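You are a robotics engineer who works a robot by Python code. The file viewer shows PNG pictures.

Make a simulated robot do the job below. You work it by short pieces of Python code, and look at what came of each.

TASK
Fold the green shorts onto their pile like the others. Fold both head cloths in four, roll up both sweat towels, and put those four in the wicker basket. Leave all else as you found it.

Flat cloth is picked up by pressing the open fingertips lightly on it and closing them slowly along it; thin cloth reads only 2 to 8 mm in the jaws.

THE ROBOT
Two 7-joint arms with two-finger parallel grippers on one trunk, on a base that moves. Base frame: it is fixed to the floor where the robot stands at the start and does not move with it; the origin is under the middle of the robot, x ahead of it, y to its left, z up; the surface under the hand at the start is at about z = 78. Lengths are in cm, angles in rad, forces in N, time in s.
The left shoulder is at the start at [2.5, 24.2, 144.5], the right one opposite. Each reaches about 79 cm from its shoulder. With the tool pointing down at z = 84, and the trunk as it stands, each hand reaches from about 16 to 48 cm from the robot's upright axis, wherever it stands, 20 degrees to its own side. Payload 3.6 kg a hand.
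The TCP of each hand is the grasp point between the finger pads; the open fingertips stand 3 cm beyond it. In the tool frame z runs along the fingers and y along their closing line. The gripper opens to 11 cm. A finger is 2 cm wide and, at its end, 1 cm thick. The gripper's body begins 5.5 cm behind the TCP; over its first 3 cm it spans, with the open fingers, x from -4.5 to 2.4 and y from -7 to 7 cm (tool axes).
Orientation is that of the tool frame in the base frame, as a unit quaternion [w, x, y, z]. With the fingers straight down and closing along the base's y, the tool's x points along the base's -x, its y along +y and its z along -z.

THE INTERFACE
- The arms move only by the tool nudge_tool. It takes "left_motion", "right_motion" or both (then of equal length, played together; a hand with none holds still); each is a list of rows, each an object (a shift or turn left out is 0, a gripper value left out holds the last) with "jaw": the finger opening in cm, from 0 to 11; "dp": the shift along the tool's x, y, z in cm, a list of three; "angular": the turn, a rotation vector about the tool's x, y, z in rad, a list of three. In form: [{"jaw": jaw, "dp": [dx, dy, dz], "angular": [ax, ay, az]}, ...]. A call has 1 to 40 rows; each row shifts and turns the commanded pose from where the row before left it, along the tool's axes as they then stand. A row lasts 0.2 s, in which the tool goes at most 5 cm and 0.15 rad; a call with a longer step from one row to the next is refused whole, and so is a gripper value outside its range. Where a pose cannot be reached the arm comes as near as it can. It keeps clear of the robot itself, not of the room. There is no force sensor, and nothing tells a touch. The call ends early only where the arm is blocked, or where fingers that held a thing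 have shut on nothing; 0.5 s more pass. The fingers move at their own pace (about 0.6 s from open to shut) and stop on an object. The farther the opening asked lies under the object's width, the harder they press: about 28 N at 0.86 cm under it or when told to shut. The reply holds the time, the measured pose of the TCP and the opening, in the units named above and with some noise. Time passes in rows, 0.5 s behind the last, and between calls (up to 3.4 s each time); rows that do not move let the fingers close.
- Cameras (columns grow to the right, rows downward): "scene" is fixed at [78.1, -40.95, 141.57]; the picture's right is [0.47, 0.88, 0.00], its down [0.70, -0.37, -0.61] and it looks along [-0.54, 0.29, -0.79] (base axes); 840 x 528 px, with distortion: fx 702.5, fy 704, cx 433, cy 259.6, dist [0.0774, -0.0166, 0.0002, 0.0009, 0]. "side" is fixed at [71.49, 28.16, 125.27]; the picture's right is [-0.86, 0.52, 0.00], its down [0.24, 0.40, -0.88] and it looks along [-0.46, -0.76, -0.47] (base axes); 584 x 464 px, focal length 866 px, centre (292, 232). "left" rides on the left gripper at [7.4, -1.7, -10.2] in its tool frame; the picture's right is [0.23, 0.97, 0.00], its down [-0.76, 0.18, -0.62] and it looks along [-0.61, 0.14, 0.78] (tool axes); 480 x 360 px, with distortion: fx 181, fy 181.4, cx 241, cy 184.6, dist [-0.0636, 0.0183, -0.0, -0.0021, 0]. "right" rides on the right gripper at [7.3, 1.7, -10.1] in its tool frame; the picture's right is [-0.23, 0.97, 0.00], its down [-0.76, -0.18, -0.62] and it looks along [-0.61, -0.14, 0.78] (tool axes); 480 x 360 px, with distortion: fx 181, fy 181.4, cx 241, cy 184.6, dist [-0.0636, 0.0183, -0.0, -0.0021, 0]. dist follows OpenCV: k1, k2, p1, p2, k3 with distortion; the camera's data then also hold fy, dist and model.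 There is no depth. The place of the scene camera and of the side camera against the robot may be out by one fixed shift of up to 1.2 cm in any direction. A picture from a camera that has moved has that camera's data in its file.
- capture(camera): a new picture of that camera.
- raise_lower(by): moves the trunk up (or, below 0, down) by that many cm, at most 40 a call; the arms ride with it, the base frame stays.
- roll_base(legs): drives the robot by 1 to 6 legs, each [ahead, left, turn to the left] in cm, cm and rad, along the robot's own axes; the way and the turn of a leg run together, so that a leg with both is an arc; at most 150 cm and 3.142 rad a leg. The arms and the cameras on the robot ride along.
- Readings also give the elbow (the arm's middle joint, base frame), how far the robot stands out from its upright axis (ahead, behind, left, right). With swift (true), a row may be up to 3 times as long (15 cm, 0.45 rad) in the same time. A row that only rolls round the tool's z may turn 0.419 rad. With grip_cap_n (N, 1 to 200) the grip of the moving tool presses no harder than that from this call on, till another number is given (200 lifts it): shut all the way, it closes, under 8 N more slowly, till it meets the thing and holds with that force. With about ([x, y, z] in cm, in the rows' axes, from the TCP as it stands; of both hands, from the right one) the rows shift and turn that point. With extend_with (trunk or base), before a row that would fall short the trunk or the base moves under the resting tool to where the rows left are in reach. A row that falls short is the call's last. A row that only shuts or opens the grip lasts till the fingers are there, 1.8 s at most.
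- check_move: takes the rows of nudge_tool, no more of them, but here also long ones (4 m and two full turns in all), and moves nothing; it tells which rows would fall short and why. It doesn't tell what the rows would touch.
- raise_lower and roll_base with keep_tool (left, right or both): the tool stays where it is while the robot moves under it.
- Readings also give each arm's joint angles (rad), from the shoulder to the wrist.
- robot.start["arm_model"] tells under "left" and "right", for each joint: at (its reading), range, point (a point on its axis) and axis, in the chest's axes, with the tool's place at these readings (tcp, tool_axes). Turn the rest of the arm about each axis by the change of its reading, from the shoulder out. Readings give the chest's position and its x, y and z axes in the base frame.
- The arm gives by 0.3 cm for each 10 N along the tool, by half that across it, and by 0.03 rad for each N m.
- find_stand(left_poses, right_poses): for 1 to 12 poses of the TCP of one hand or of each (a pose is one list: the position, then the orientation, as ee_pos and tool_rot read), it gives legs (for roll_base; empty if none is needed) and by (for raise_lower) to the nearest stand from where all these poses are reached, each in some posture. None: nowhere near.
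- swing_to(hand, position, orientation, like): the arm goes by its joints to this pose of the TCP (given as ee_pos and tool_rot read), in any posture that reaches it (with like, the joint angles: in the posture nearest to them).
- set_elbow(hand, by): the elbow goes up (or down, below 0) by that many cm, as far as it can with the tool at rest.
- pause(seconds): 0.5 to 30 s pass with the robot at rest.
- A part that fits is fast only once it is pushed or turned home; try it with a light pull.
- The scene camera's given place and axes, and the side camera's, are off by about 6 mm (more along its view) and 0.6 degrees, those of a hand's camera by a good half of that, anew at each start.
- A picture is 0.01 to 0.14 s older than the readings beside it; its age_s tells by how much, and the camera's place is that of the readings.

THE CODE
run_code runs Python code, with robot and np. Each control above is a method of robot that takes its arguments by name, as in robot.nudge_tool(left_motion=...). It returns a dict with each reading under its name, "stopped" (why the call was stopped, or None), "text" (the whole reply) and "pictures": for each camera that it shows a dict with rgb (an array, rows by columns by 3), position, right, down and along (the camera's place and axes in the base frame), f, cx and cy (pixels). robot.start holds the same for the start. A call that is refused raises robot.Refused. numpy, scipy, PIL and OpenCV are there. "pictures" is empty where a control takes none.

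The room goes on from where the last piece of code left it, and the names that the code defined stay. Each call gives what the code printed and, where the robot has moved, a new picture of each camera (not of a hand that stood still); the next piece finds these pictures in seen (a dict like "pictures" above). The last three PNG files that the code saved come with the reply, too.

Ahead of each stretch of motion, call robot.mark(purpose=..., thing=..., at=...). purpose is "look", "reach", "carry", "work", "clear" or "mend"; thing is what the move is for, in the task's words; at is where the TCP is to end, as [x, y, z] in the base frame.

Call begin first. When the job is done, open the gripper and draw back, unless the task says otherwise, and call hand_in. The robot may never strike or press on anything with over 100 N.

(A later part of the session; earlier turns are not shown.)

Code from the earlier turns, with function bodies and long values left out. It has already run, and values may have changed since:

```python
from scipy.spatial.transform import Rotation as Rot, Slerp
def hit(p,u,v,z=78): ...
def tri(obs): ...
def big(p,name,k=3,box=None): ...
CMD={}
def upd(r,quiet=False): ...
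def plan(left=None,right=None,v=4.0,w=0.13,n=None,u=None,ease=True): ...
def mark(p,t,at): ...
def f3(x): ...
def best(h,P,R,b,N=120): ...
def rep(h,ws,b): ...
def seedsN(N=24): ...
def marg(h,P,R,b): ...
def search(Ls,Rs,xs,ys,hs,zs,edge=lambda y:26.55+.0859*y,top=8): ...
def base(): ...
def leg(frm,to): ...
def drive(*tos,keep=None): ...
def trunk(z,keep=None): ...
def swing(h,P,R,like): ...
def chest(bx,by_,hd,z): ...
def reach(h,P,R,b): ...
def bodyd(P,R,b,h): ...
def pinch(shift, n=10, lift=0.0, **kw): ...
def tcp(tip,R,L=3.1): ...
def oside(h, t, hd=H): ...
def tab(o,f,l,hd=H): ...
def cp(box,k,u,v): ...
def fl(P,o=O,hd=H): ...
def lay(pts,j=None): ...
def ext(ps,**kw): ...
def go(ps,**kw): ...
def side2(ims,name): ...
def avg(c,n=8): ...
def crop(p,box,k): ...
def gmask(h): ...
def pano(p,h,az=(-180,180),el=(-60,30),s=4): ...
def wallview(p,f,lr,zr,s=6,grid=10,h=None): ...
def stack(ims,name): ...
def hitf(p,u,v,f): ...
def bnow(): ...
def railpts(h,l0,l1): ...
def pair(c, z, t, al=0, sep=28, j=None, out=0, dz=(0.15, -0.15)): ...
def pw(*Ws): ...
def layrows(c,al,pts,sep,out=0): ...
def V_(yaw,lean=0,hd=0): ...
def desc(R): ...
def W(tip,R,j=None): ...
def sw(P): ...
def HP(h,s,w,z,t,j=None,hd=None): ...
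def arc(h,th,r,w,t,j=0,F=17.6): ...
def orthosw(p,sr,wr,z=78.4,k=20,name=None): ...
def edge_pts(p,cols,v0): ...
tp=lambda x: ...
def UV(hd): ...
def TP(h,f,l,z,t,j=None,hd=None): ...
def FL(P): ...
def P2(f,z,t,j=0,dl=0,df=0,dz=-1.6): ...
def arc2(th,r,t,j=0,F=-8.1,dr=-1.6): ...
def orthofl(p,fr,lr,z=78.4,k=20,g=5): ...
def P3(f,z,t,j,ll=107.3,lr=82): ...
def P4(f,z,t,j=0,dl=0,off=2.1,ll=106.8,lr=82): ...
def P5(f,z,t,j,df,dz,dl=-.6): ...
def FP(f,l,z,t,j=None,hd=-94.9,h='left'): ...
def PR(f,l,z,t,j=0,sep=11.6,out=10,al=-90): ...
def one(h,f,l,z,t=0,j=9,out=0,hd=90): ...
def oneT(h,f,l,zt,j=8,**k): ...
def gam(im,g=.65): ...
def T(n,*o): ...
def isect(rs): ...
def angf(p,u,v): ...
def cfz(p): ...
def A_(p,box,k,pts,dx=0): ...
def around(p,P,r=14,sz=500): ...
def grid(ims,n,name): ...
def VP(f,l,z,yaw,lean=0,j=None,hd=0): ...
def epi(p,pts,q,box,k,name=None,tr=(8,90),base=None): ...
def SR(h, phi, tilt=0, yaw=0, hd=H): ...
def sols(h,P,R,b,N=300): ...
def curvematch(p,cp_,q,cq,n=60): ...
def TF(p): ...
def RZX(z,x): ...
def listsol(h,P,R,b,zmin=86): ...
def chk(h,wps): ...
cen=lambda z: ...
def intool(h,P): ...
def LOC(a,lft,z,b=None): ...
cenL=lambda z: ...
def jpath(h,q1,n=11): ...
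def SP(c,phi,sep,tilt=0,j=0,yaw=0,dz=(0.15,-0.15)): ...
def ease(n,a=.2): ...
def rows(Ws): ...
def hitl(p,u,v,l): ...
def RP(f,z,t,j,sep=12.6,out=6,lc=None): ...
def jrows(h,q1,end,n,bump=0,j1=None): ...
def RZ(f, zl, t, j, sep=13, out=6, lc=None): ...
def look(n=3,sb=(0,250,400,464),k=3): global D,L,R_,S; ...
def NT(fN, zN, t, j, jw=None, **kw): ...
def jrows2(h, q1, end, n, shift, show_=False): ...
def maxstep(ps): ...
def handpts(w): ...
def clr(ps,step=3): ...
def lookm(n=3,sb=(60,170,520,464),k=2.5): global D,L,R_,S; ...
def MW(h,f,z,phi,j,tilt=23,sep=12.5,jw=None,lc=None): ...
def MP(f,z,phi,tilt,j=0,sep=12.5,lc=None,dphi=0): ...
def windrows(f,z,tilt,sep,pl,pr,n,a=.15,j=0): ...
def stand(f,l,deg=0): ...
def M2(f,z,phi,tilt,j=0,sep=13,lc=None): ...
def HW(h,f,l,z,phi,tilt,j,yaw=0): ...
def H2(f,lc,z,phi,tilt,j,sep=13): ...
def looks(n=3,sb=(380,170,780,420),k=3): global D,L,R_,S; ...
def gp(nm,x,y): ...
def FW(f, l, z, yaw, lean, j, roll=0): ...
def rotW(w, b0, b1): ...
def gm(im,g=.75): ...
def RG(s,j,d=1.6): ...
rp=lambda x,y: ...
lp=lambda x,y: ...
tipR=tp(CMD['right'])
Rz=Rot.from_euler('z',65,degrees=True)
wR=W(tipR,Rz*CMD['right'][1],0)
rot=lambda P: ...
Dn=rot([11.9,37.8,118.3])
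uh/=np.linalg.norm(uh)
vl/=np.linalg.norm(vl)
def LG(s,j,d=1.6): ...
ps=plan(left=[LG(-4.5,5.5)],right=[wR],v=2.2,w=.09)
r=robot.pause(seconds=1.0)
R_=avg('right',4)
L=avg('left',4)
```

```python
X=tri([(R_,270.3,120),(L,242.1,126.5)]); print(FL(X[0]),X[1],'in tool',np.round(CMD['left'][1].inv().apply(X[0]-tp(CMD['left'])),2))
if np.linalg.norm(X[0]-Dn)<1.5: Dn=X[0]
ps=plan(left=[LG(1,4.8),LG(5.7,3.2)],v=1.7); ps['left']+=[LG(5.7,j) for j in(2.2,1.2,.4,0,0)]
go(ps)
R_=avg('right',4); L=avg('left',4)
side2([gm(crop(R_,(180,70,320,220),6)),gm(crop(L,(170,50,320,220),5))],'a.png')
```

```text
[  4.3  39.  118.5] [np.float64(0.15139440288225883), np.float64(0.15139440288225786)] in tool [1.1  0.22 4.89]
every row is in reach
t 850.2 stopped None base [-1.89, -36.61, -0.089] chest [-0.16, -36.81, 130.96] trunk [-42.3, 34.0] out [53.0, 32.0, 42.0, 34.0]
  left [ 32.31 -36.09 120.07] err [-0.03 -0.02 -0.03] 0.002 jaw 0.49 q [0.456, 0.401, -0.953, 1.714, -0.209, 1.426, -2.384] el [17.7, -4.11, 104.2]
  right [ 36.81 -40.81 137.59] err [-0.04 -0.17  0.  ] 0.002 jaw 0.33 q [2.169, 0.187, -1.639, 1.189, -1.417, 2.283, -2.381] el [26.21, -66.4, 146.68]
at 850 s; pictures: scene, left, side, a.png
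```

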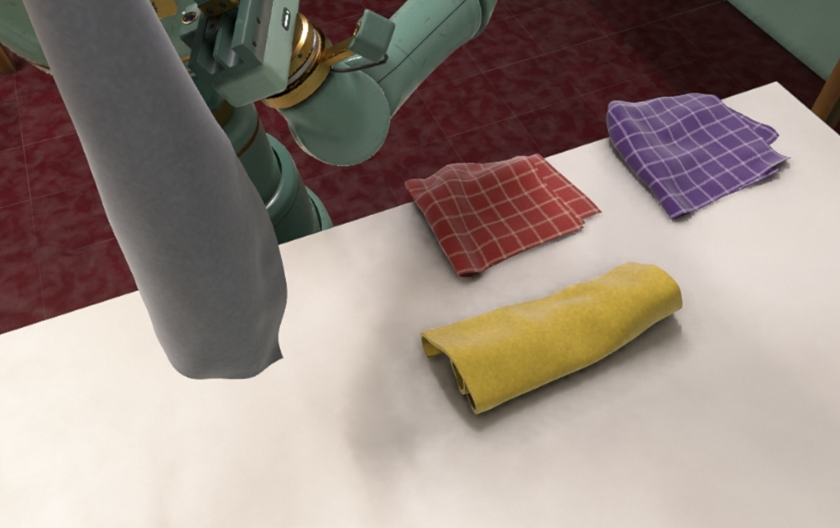

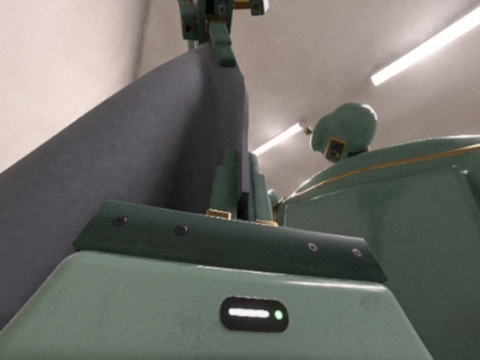

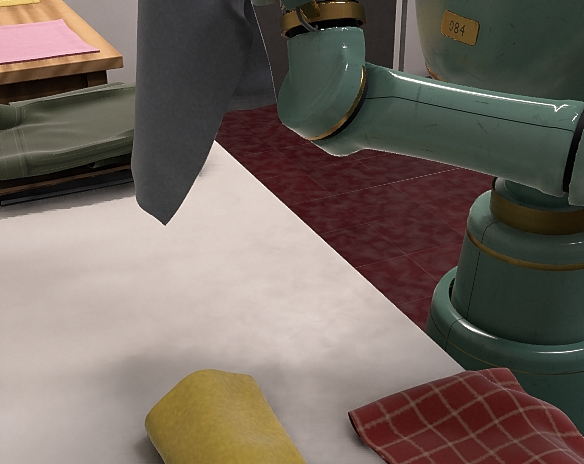

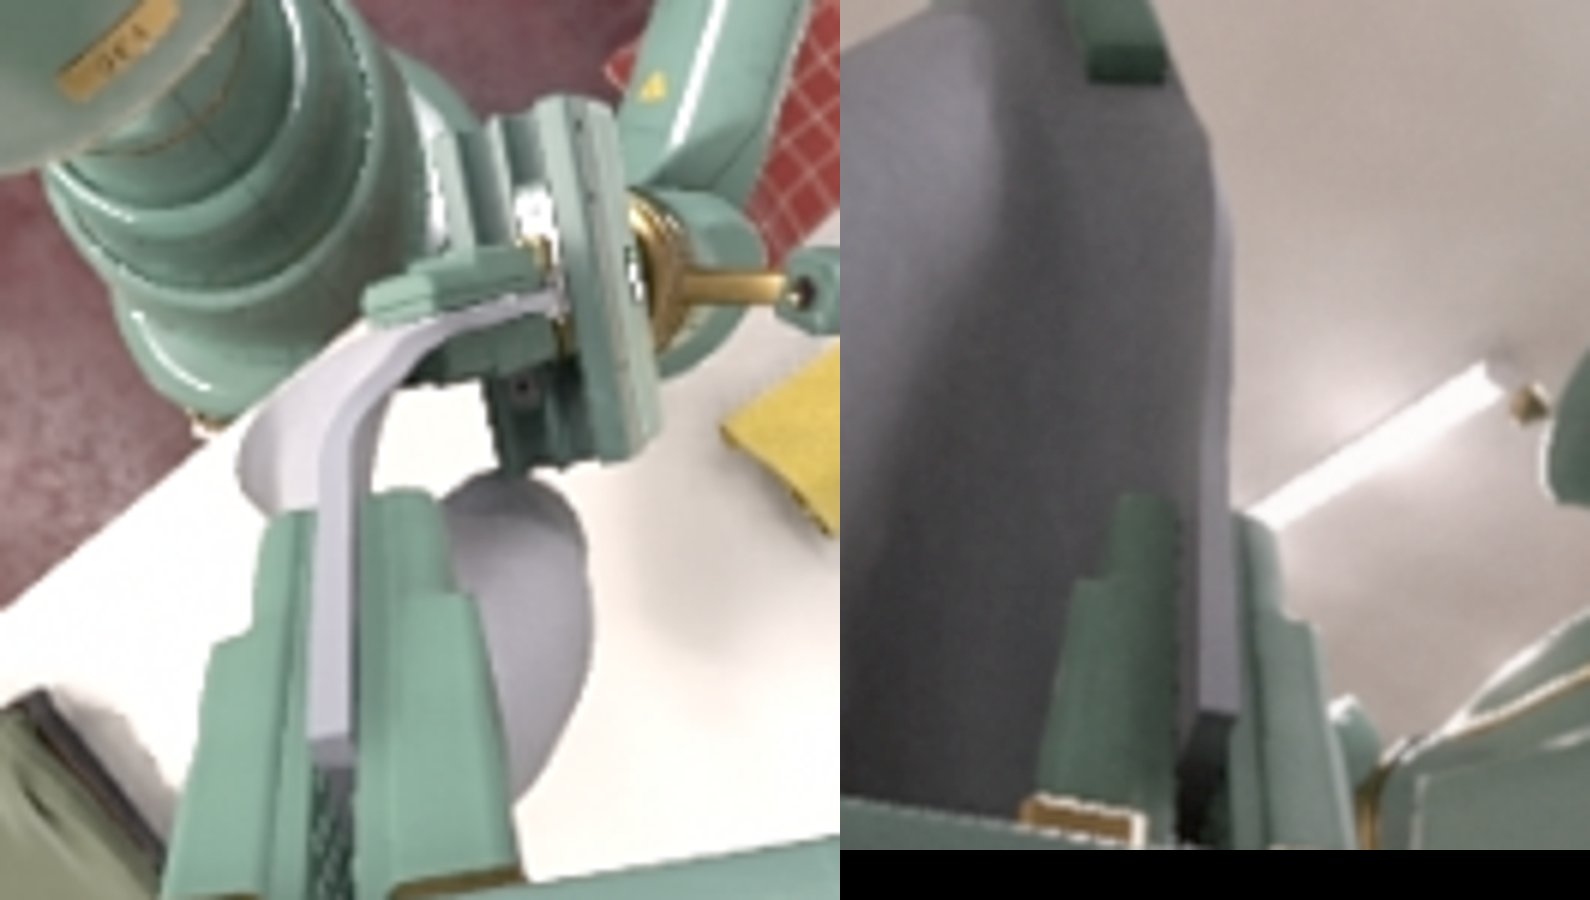

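```python
tL,tR=tp(CMD['left']),tp(CMD['right']); print(FL(tL),FL(tR),np.linalg.norm(tL-tR))
End=H2(6,33,127.5,0,2,0,12.9); eL,eR=tp(End['left']),tp(End['right'])
c0,c1=(tL+tR)/2,(eL+eR)/2; d0,d1=tR-tL,eR-eL
rv=np.cross(d0,d1); rv=rv/np.linalg.norm(rv)*np.arccos(d0@d1/np.linalg.norm(d0)/np.linalg.norm(d1))
sl={h:Slerp([0,1],Rot.concatenate([CMD[h][1],End[h][1]])) for h in End}
ps={'left':[],'right':[]}
for u in ease(16,.2):
    d=Rot.from_rotvec(rv*u).apply(d0); d*=(np.linalg.norm(d0)*(1-u)+np.linalg.norm(d1)*u-.5*np.sin(np.pi*u))/np.linalg.norm(d); c=c0+(c1-c0)*u
    ps['left'].append(W(c-d/2,sl['left'](u),0)); ps['right'].append(W(c+d/2,sl['right'](u),0))
print(maxstep(ps)); mark('work','grey sweat towel',End['right'][0]); go(ps)
S=avg('scene',2); D=avg('side',2); R_=avg('right',3); L=avg('left',3)
side2([gm(crop(R_,(140,20,340,240),4)),gm(crop(L,(140,20,340,240),4))],'a.png')
```

```text
[  3.2  35.2 122.9] [  7.   33.  134.8] 12.753084421766392
{'left': (np.float64(0.86), np.float64(0.094)), 'right': (np.float64(1.14), np.float64(0.117))}
every row is in reach
t 853.8 stopped None base [-1.89, -36.61, -0.089] chest [-0.17, -36.82, 130.98] trunk [-42.3, 34.0] out [43.0, 32.0, 58.0, 58.0]
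  left [ 35.43 -30.36 127.78] err [ 0.02 -0.04  0.02] 0.003 jaw 0.48 q [1.206, 1.122, -1.159, 2.171, -0.56, 0.677, -1.473] el [21.21, 12.59, 125.4]
  right [ 33.76 -49.49 127.52] err [-0.02 -0.14  0.06] 0.006 jaw 0.33 q [1.192, 1.122, -1.155, 2.166, -0.55, 0.686, -1.496] el [12.1, -89.19, 125.21]
at 855 s; pictures: scene, right, left, side, a.png
```

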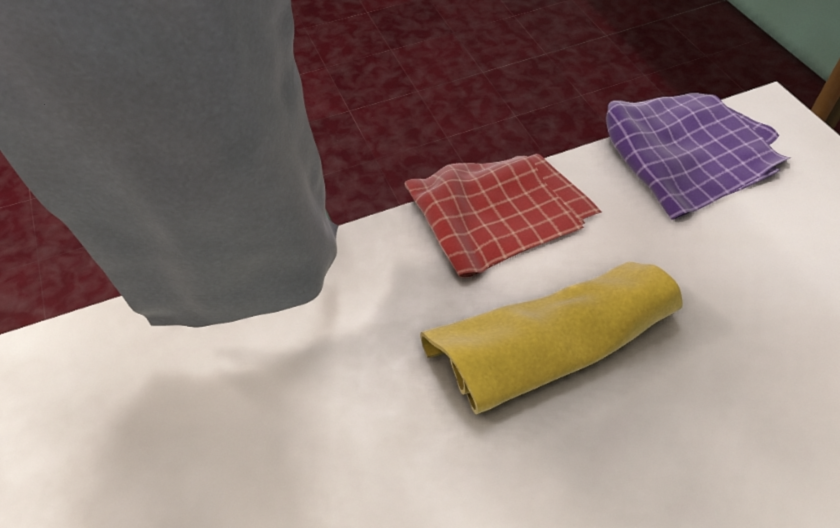

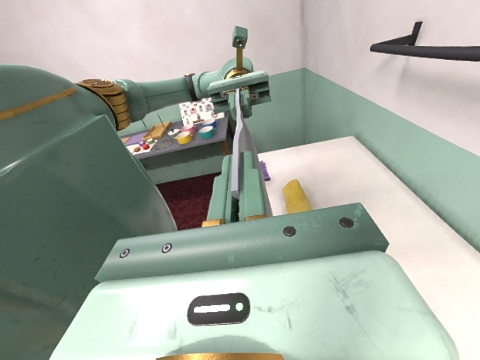

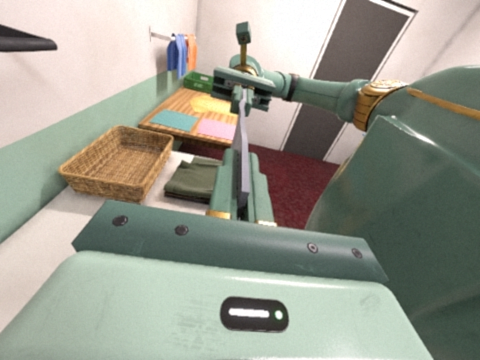

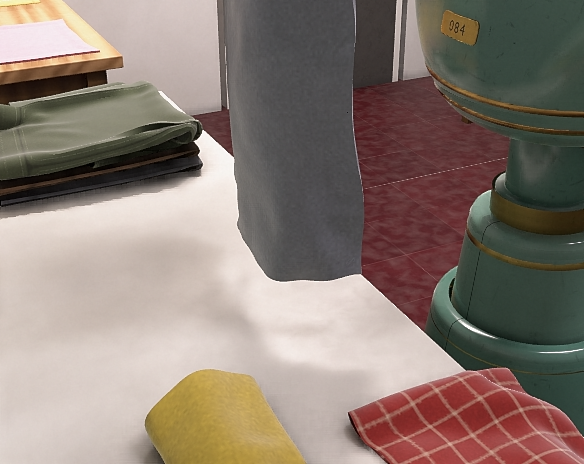

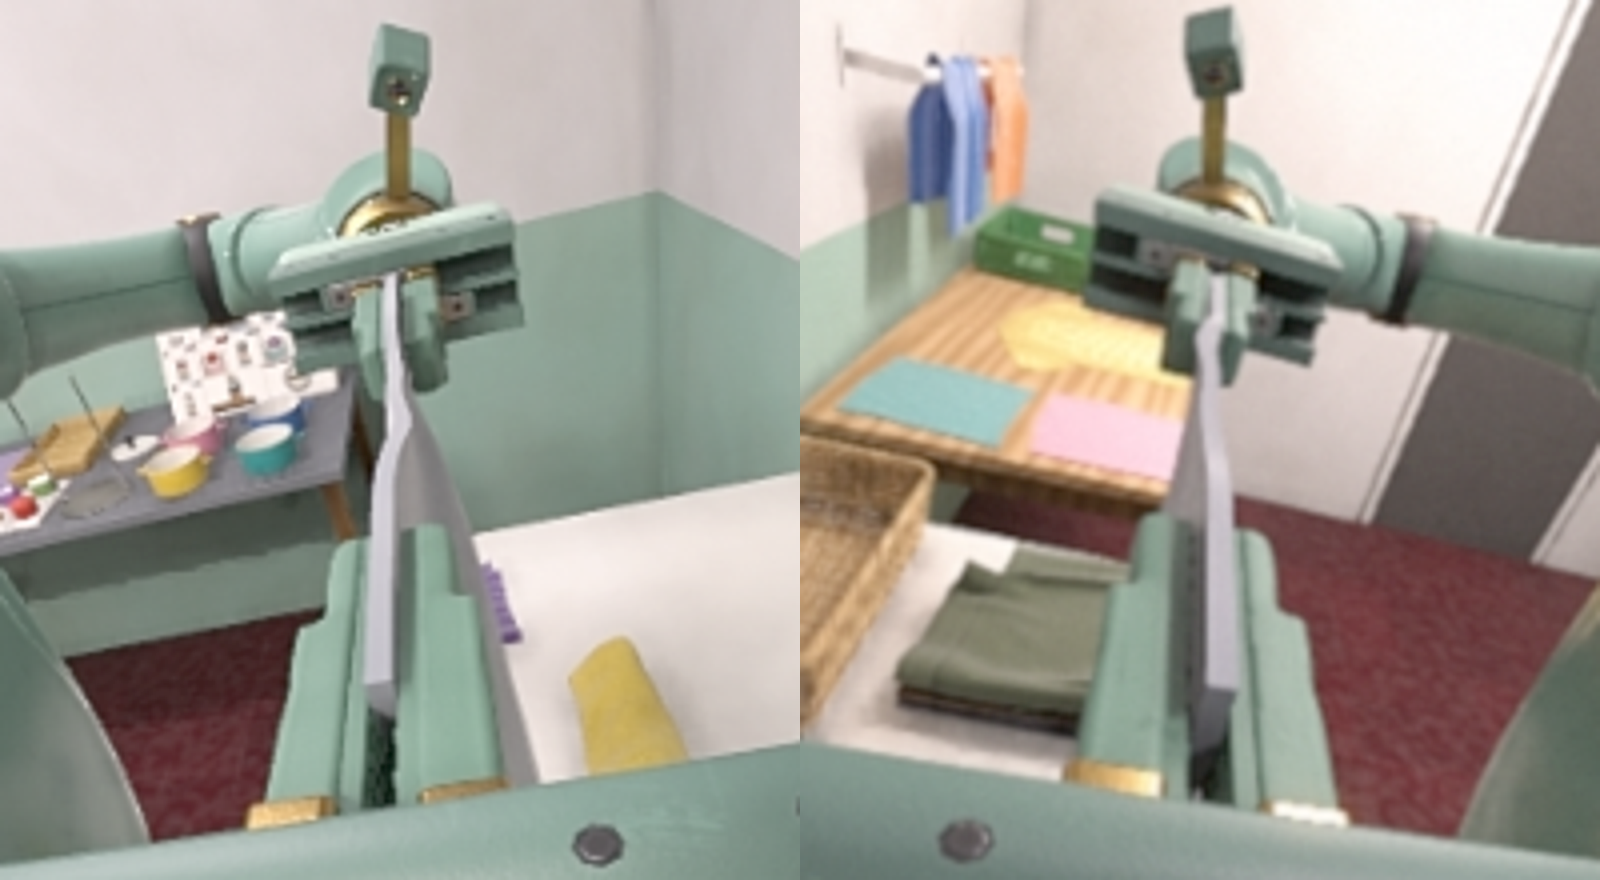

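```python
t=ease(14,.15); ps=rows([H2(6,33,127.5,245*u,2,0,12.9) for u in t]); print(maxstep(ps))
ps=ext(ps,**pw(H2(15,32.7,121,285,4,0,12.9),H2(24,32.5,116.5,318,5,0,12.9)),v=2.4,w=.145); print(len(ps['left']))
mark('work','grey sweat towel',ps['right'][-1][0]); r=go(ps)
S=avg('scene',2); D=avg('side',2); R_=avg('right',3); L=avg('left',3)
side2([gm(crop(R_,(140,20,340,240),4)),gm(crop(L,(140,20,340,240),4))],'a.png')
```

```text
{'left': (np.float64(0.0), np.float64(0.359)), 'right': (np.float64(0.0), np.float64(0.359))}
26
every row is in reach
t 861.3 stopped None base [-1.89, -36.61, -0.089] chest [-0.14, -36.81, 130.9] trunk [-42.3, 34.0] out [61.0, 32.0, 45.0, 46.0]
  left [ 53.35 -32.38 116.99] err [ 0.05 -0.01  0.07] 0.008 jaw 0.33 q [1.827, 0.501, -2.412, 1.232, 0.347, 1.307, 2.967] el [33.2, -2.21, 134.19]
  right [ 51.61 -51.44 116.6 ] err [-0.06 -0.07 -0.02] 0.005 jaw 0.33 q [1.808, 0.518, -2.4, 1.216, 0.318, 1.335, 2.965] el [26.4, -77.2, 133.59]
at 863 s; pictures: scene, right, left, side, a.png
```

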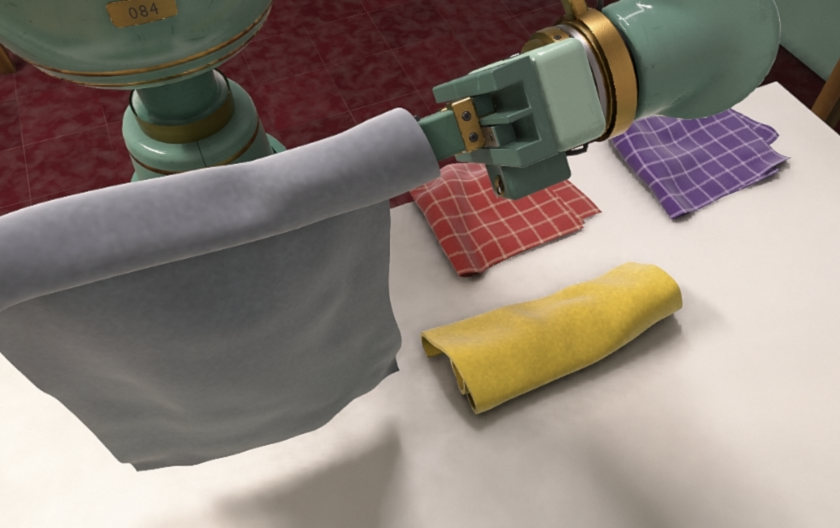

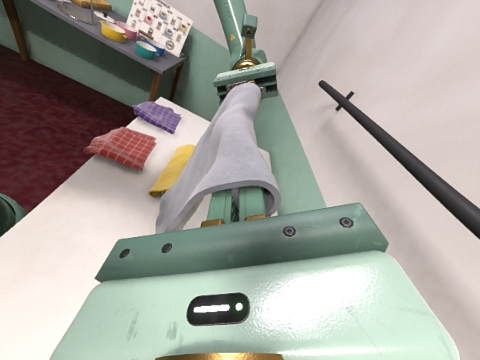

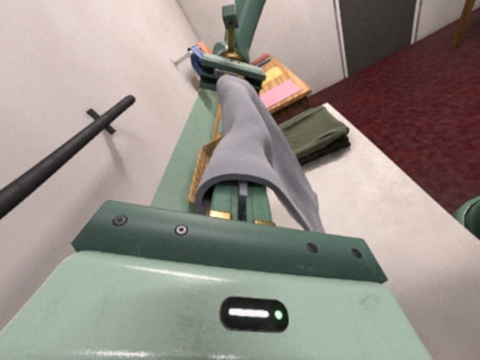

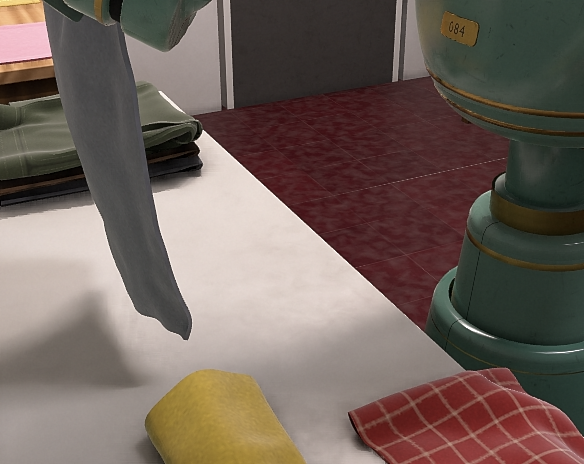

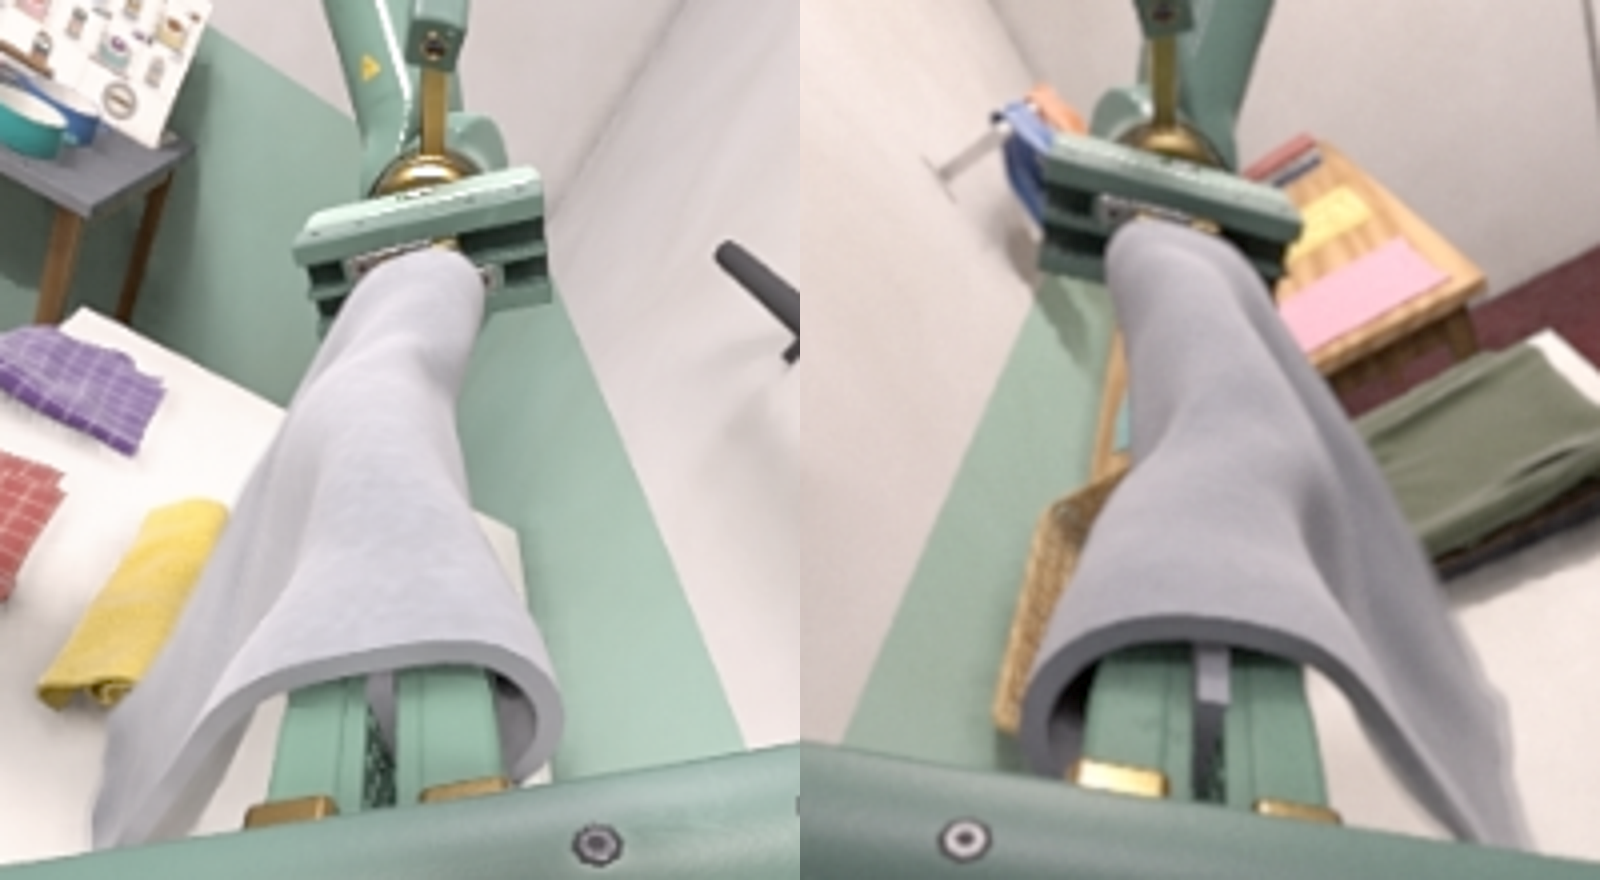

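```python
T('left corner',(S,398,370),(D,188,339)); print([hitf(S,u,v,f) for u,v,f in((137,470,20),(270,446,22.5))], hitl(D,143,313,33))
mark('carry','grey sweat towel',HW('right',3,26,81.3,346,23,0)[0])
drive(stand(-20.7,32.6)); print(FL(tp(CMD['left'])),FL(tp(CMD['right'])))
```

```text
left corner [18.  44.  82.8] [0.13 0.13]
[array([20.  , 21.08, 86.52]), array([22.5 , 31.29, 86.77])] [18.8 33.  79.3]
t 864.7 stopped None base [7.42, -38.02, -0.081] chest [9.94, -38.2, 130.88] trunk [-42.2, 34.1] out [61.0, 33.0, 45.0, 46.0]
  left [ 63.36 -33.66 116.87] err [0. 0. 0.] 0.0 jaw 0.33 q [1.824, 0.499, -2.41, 1.23, 0.347, 1.309, 2.967] el [43.0, -3.41, 134.1]
  right [ 61.69 -52.68 116.52] err [0. 0. 0.] 0.0 jaw 0.33 q [1.808, 0.518, -2.4, 1.215, 0.316, 1.337, 2.964] el [36.4, -78.4, 133.6]
[ 34.1  38.5 116.6] [ 34.1  25.6 116.3]
at 865 s; pictures: scene, right, left, side
```

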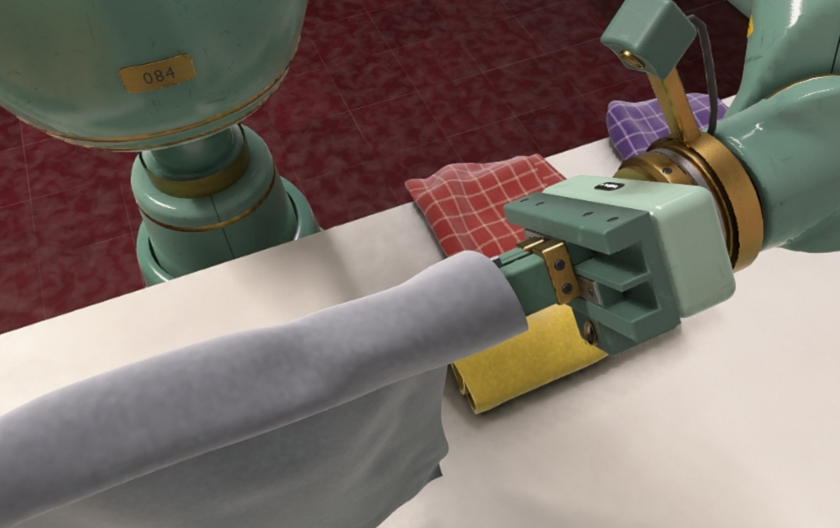

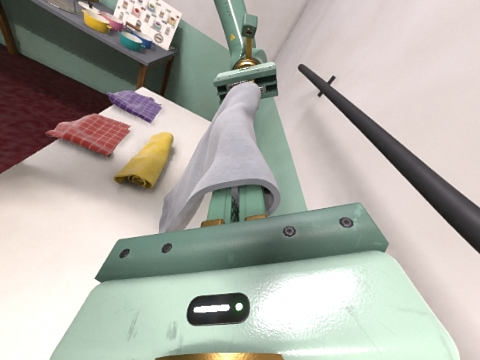

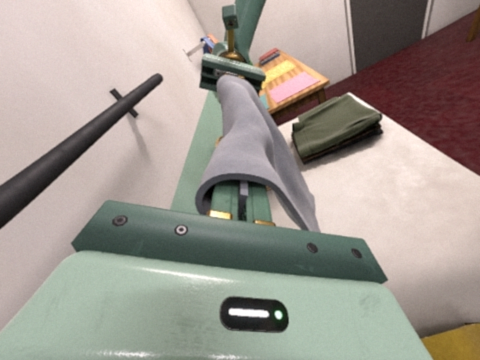

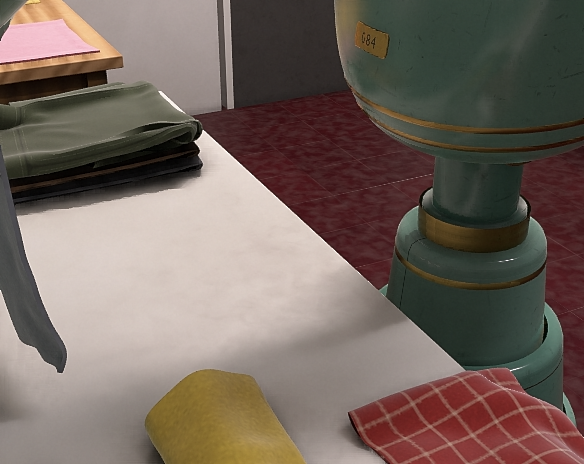

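```python
lc=32.2; sp=12.9
ps=plan(**pw(H2(35.6,lc,113.5,320,5,0,sp),H2(35.4,lc,111.3,322,5,0,sp),H2(32.5,lc,110,322,6,0,sp),H2(28,lc,108.3,324,7,0,sp),H2(20.5,lc,99.5,333,11,0,sp),H2(14,lc,89.5,342,16,0,sp)),v=2.3)
print(len(ps['left'])); go(ps)
lookm(sb=(0,100,460,464),k=2.2); big(S,'a.png',2,(0,130,560,528))
```

```text
20
every row is in reach
t 871.1 stopped None base [7.39, -38.01, -0.081] chest [9.77, -38.1, 130.86] trunk [-42.2, 34.1] out [42.0, 33.0, 48.0, 48.0]
  left [ 43.13 -31.85  90.5 ] err [-0.17  0.07 -0.  ] 0.005 jaw 0.33 q [1.354, 0.59, -2.492, 1.562, 0.576, 0.904, 2.751] el [40.19, -0.49, 121.19]
  right [ 41.67 -50.59  90.29] err [-0.02  0.12  0.09] 0.005 jaw 0.33 q [1.344, 0.606, -2.484, 1.55, 0.548, 0.913, 2.759] el [33.11, -80.69, 121.01]
at 871 s; pictures: scene, right, left, side, b.png, c.png, a.png
```

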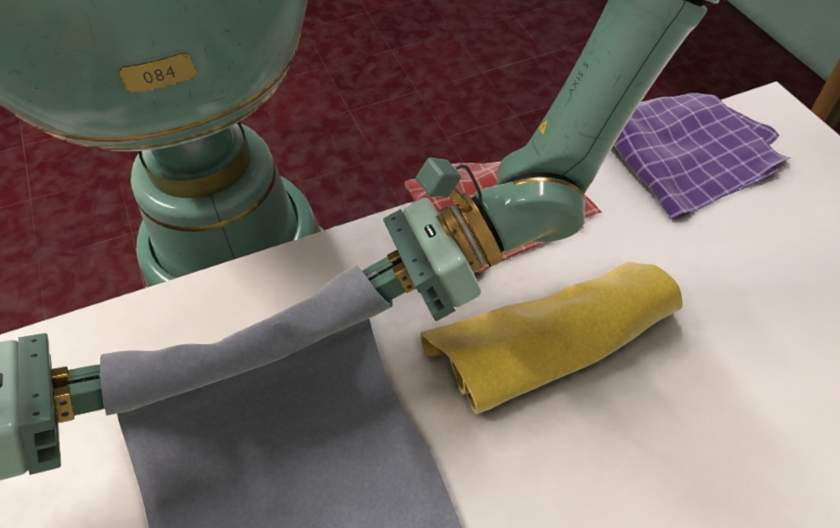

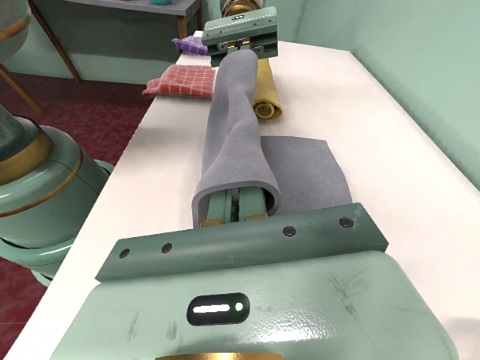

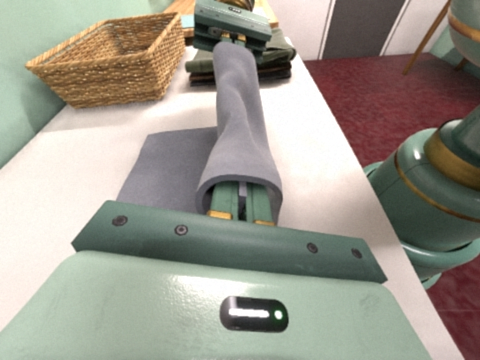

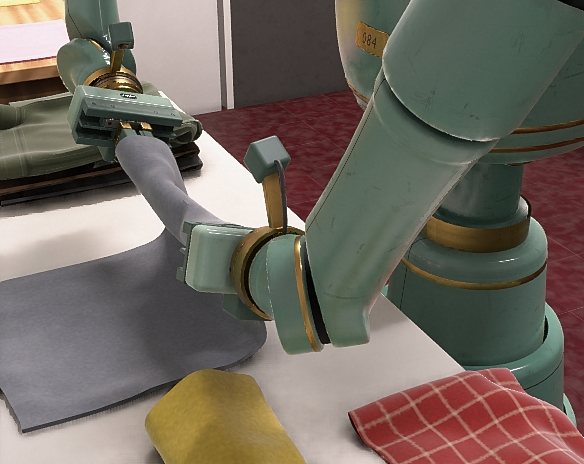

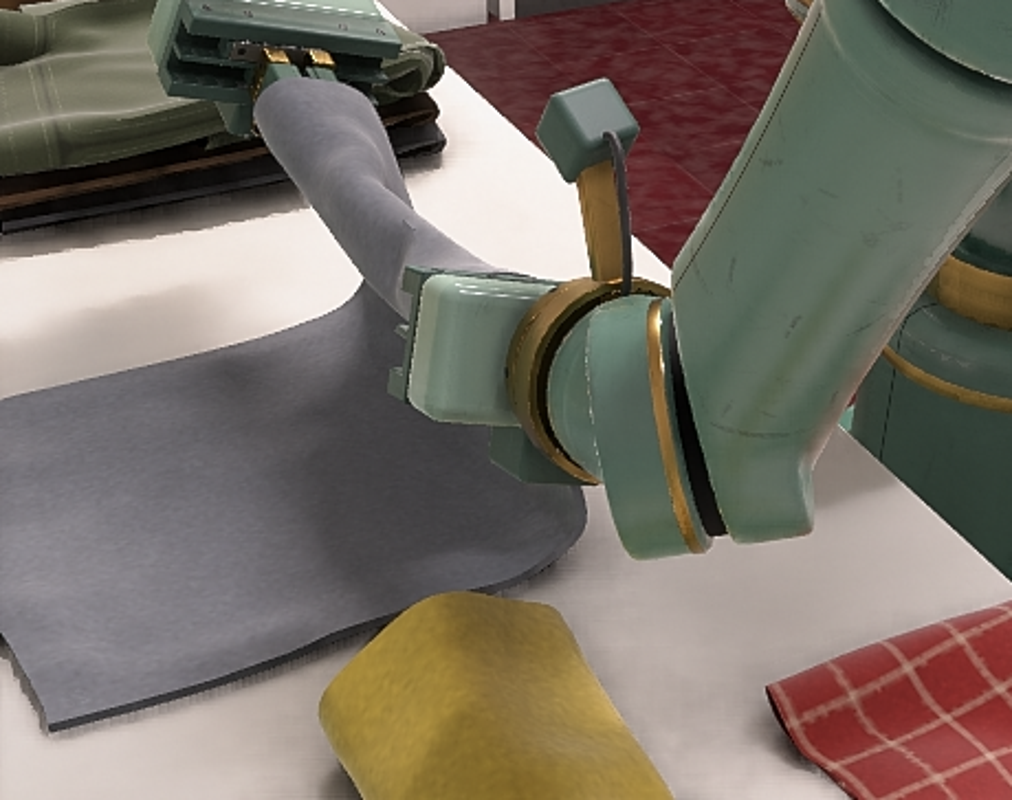

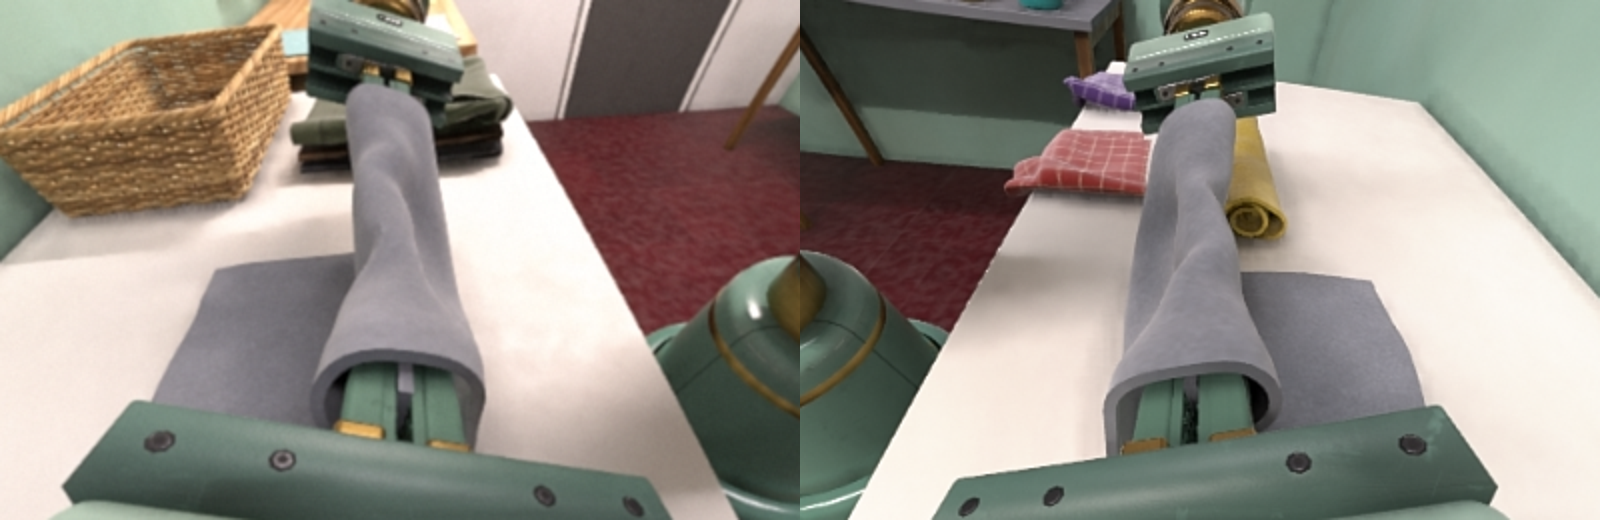

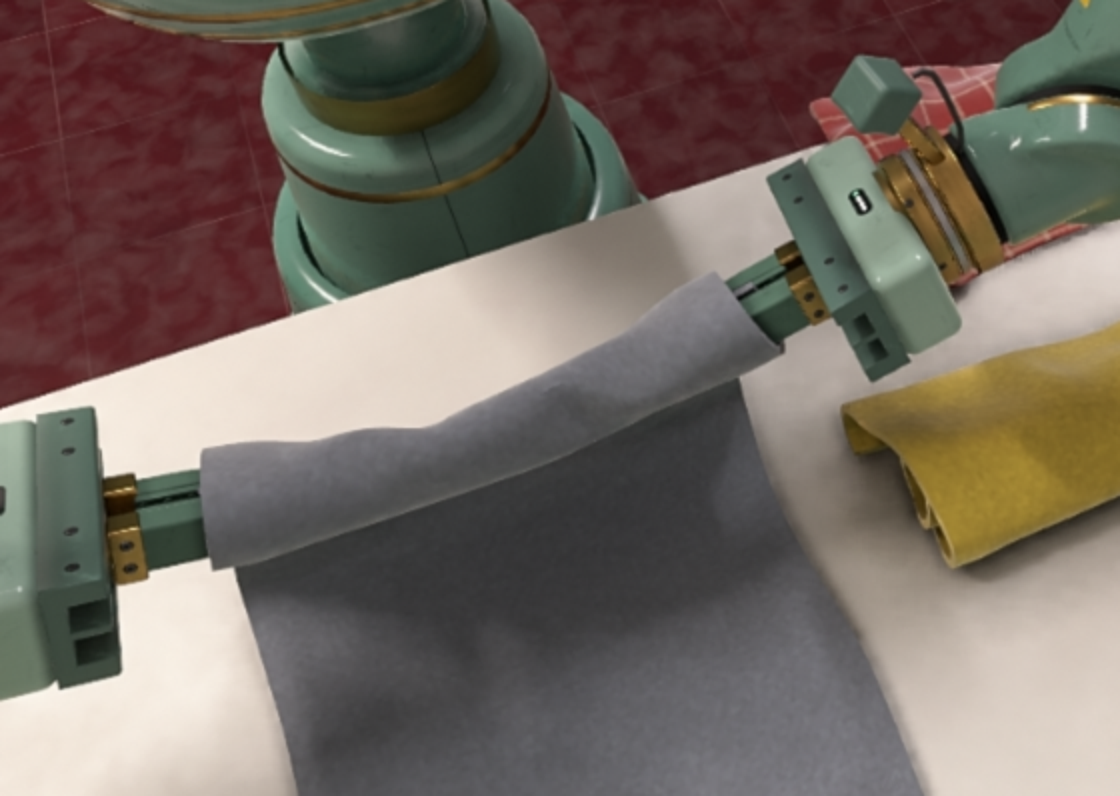

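```python
print(FL(hit(D,22,431,78.1)),FL(hit(D,240,365,78.1)),hitl(D,266,335,44.5),FL(hit(L,148,135,78.1)),FL(hit(R_,325,141,78.1)))
drive(stand(-29.7,32.6)); print(FL(tp(CMD['left'])),FL(tp(CMD['right'])))
lookm(sb=(0,100,460,464),k=2.2)
```

```text
[32.6 43.9 78.1] [13.  43.5 78.1] [10.7 44.5 81.4] [33.6 18.4 78.1] [32.  44.1 78.1]
t 872.4 stopped None base [-0.84, -37.2, -0.092] chest [1.25, -37.28, 130.87] trunk [-42.2, 34.1] out [41.0, 32.0, 48.0, 48.0]
  left [ 34.72 -31.18  90.58] err [0. 0. 0.] 0.0 jaw 0.33 q [1.354, 0.59, -2.492, 1.564, 0.578, 0.902, 2.751] el [32.1, 0.2, 121.21]
  right [ 33.08 -49.89  90.3 ] err [0. 0. 0.] 0.0 jaw 0.33 q [1.346, 0.604, -2.485, 1.553, 0.552, 0.908, 2.763] el [24.59, -80.0, 121.0]
[ 5.4 38.6 89.7] [ 5.4 25.8 89.4]
at 873 s; pictures: scene, right, left, side, b.png, c.png
```

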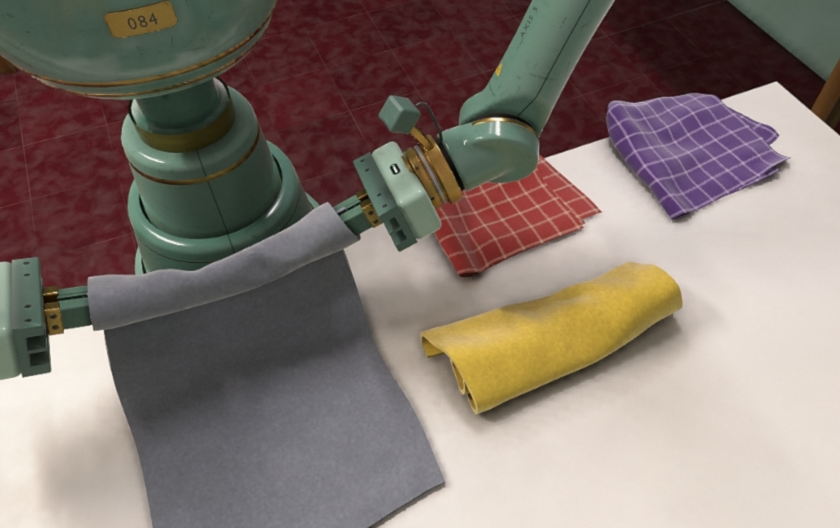

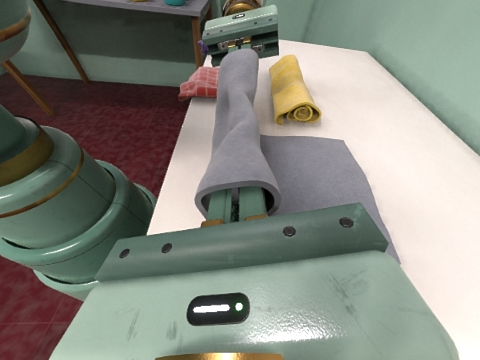

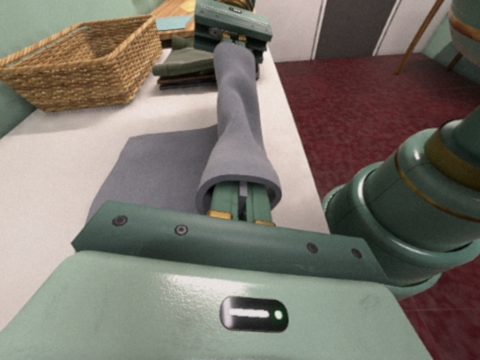

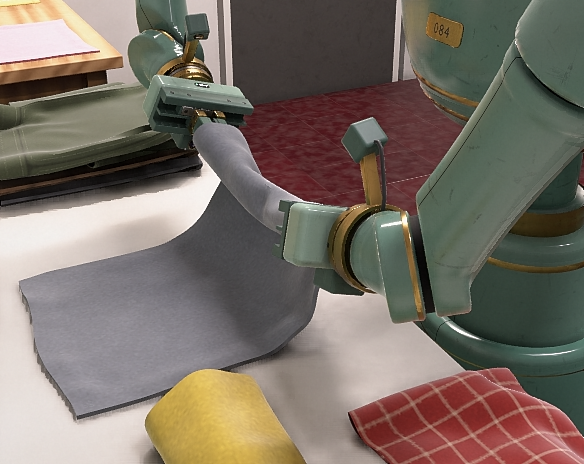

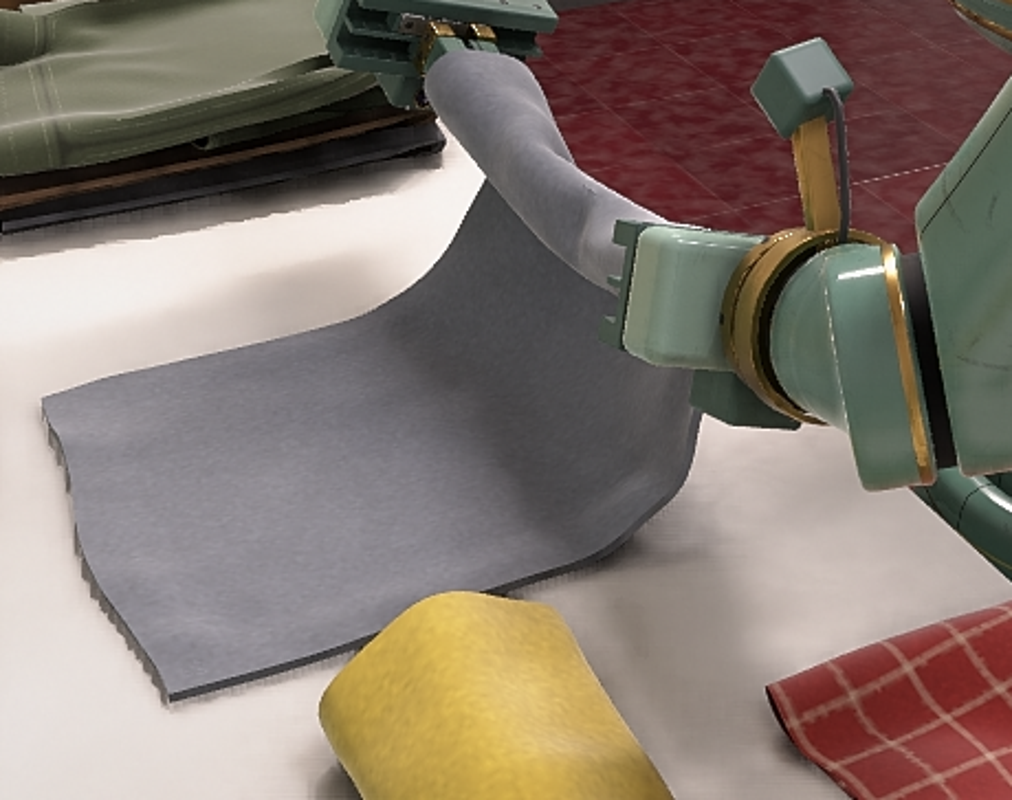

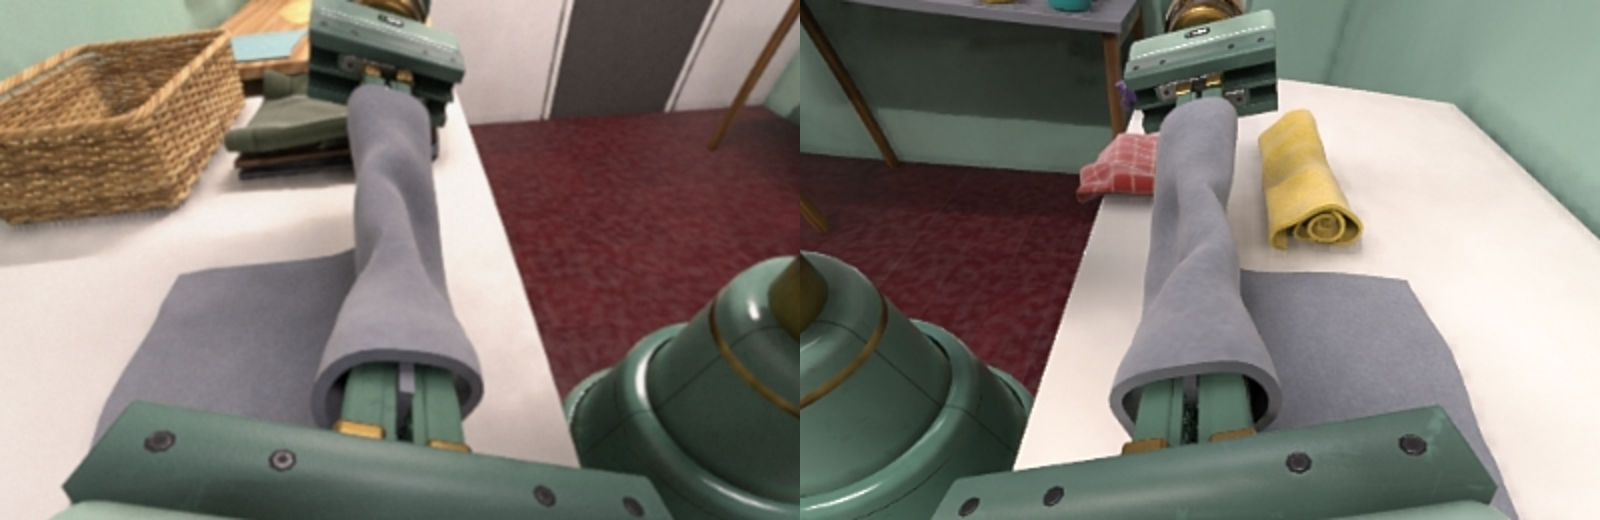

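```python
ps=plan(**pw(H2(2.8,lc,85.5,344,20,0,12.8),H2(0.5,lc,81.0,347,23,0,12.6)),v=2)
ps=ext(ps,**pw(H2(0.5,lc,80.9,347,23,1.2,12.6)),n=2,ease=False)
ps=ext(ps,**pw(H2(0.7,lc,80.9,347,23,1.2,18),H2(0.9,lc,81.0,347,23,1.2,24),H2(1,lc,81.9,347,23,1.2,28.5)),v=1.1)
clr(ps,4); mark('clear','grey sweat towel',ps['right'][-1][0]); go(ps)
lookm(sb=(0,100,460,464),k=2.2); big(S,'a.png',2,(0,130,560,528))
```

```text
0 right tine 87.8 body 85.3 cam 100.1 l 8.1..26.2 | left tine 88.1 body 85.5 cam 100.4 l 38.3..56.4
4 right tine 81.6 body 80.3 cam 95.1 l 8.2..26.3 | left tine 81.9 body 80.6 cam 95.4 l 38.1..56.2
8 right tine 79.5 body 78.6 cam 93.4 l 8.3..26.4 | left tine 79.8 body 78.9 cam 93.7 l 38.0..56.1
12 right tine 79.5 body 78.6 cam 93.4 l 5.3..23.4 | left tine 79.8 body 78.9 cam 93.7 l 41.0..59.1
16 right tine 80.1 body 79.2 cam 94.0 l 1.1..19.3 | left tine 80.4 body 79.5 cam 94.3 l 45.1..63.3
18 right tine 80.5 body 79.6 cam 94.4 l 0.3..18.5 | left tine 80.8 body 79.9 cam 94.7 l 45.9..64.1
every row is in reach
t 882.4 stopped None base [-1.15, -37.15, -0.094] chest [1.41, -37.3, 130.89] trunk [-42.2, 34.1] out [37.0, 32.0, 51.0, 51.0]
  left [ 31.03 -23.15  83.16] err [ 0.02  0.01 -0.1 ] 0.002 jaw 1.23 q [1.176, 0.705, -2.484, 1.44, 0.41, 0.915, 2.813] el [28.5, 3.49, 117.81]
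  right [ 28.13 -57.26  82.95] err [ 0.04 -0.02 -0.01] 0.004 jaw 1.17 q [1.169, 0.712, -2.478, 1.414, 0.379, 0.941, 2.822] el [20.59, -82.42, 117.7]
at 882 s; pictures: scene, right, left, side, b.png, c.png, a.png
```

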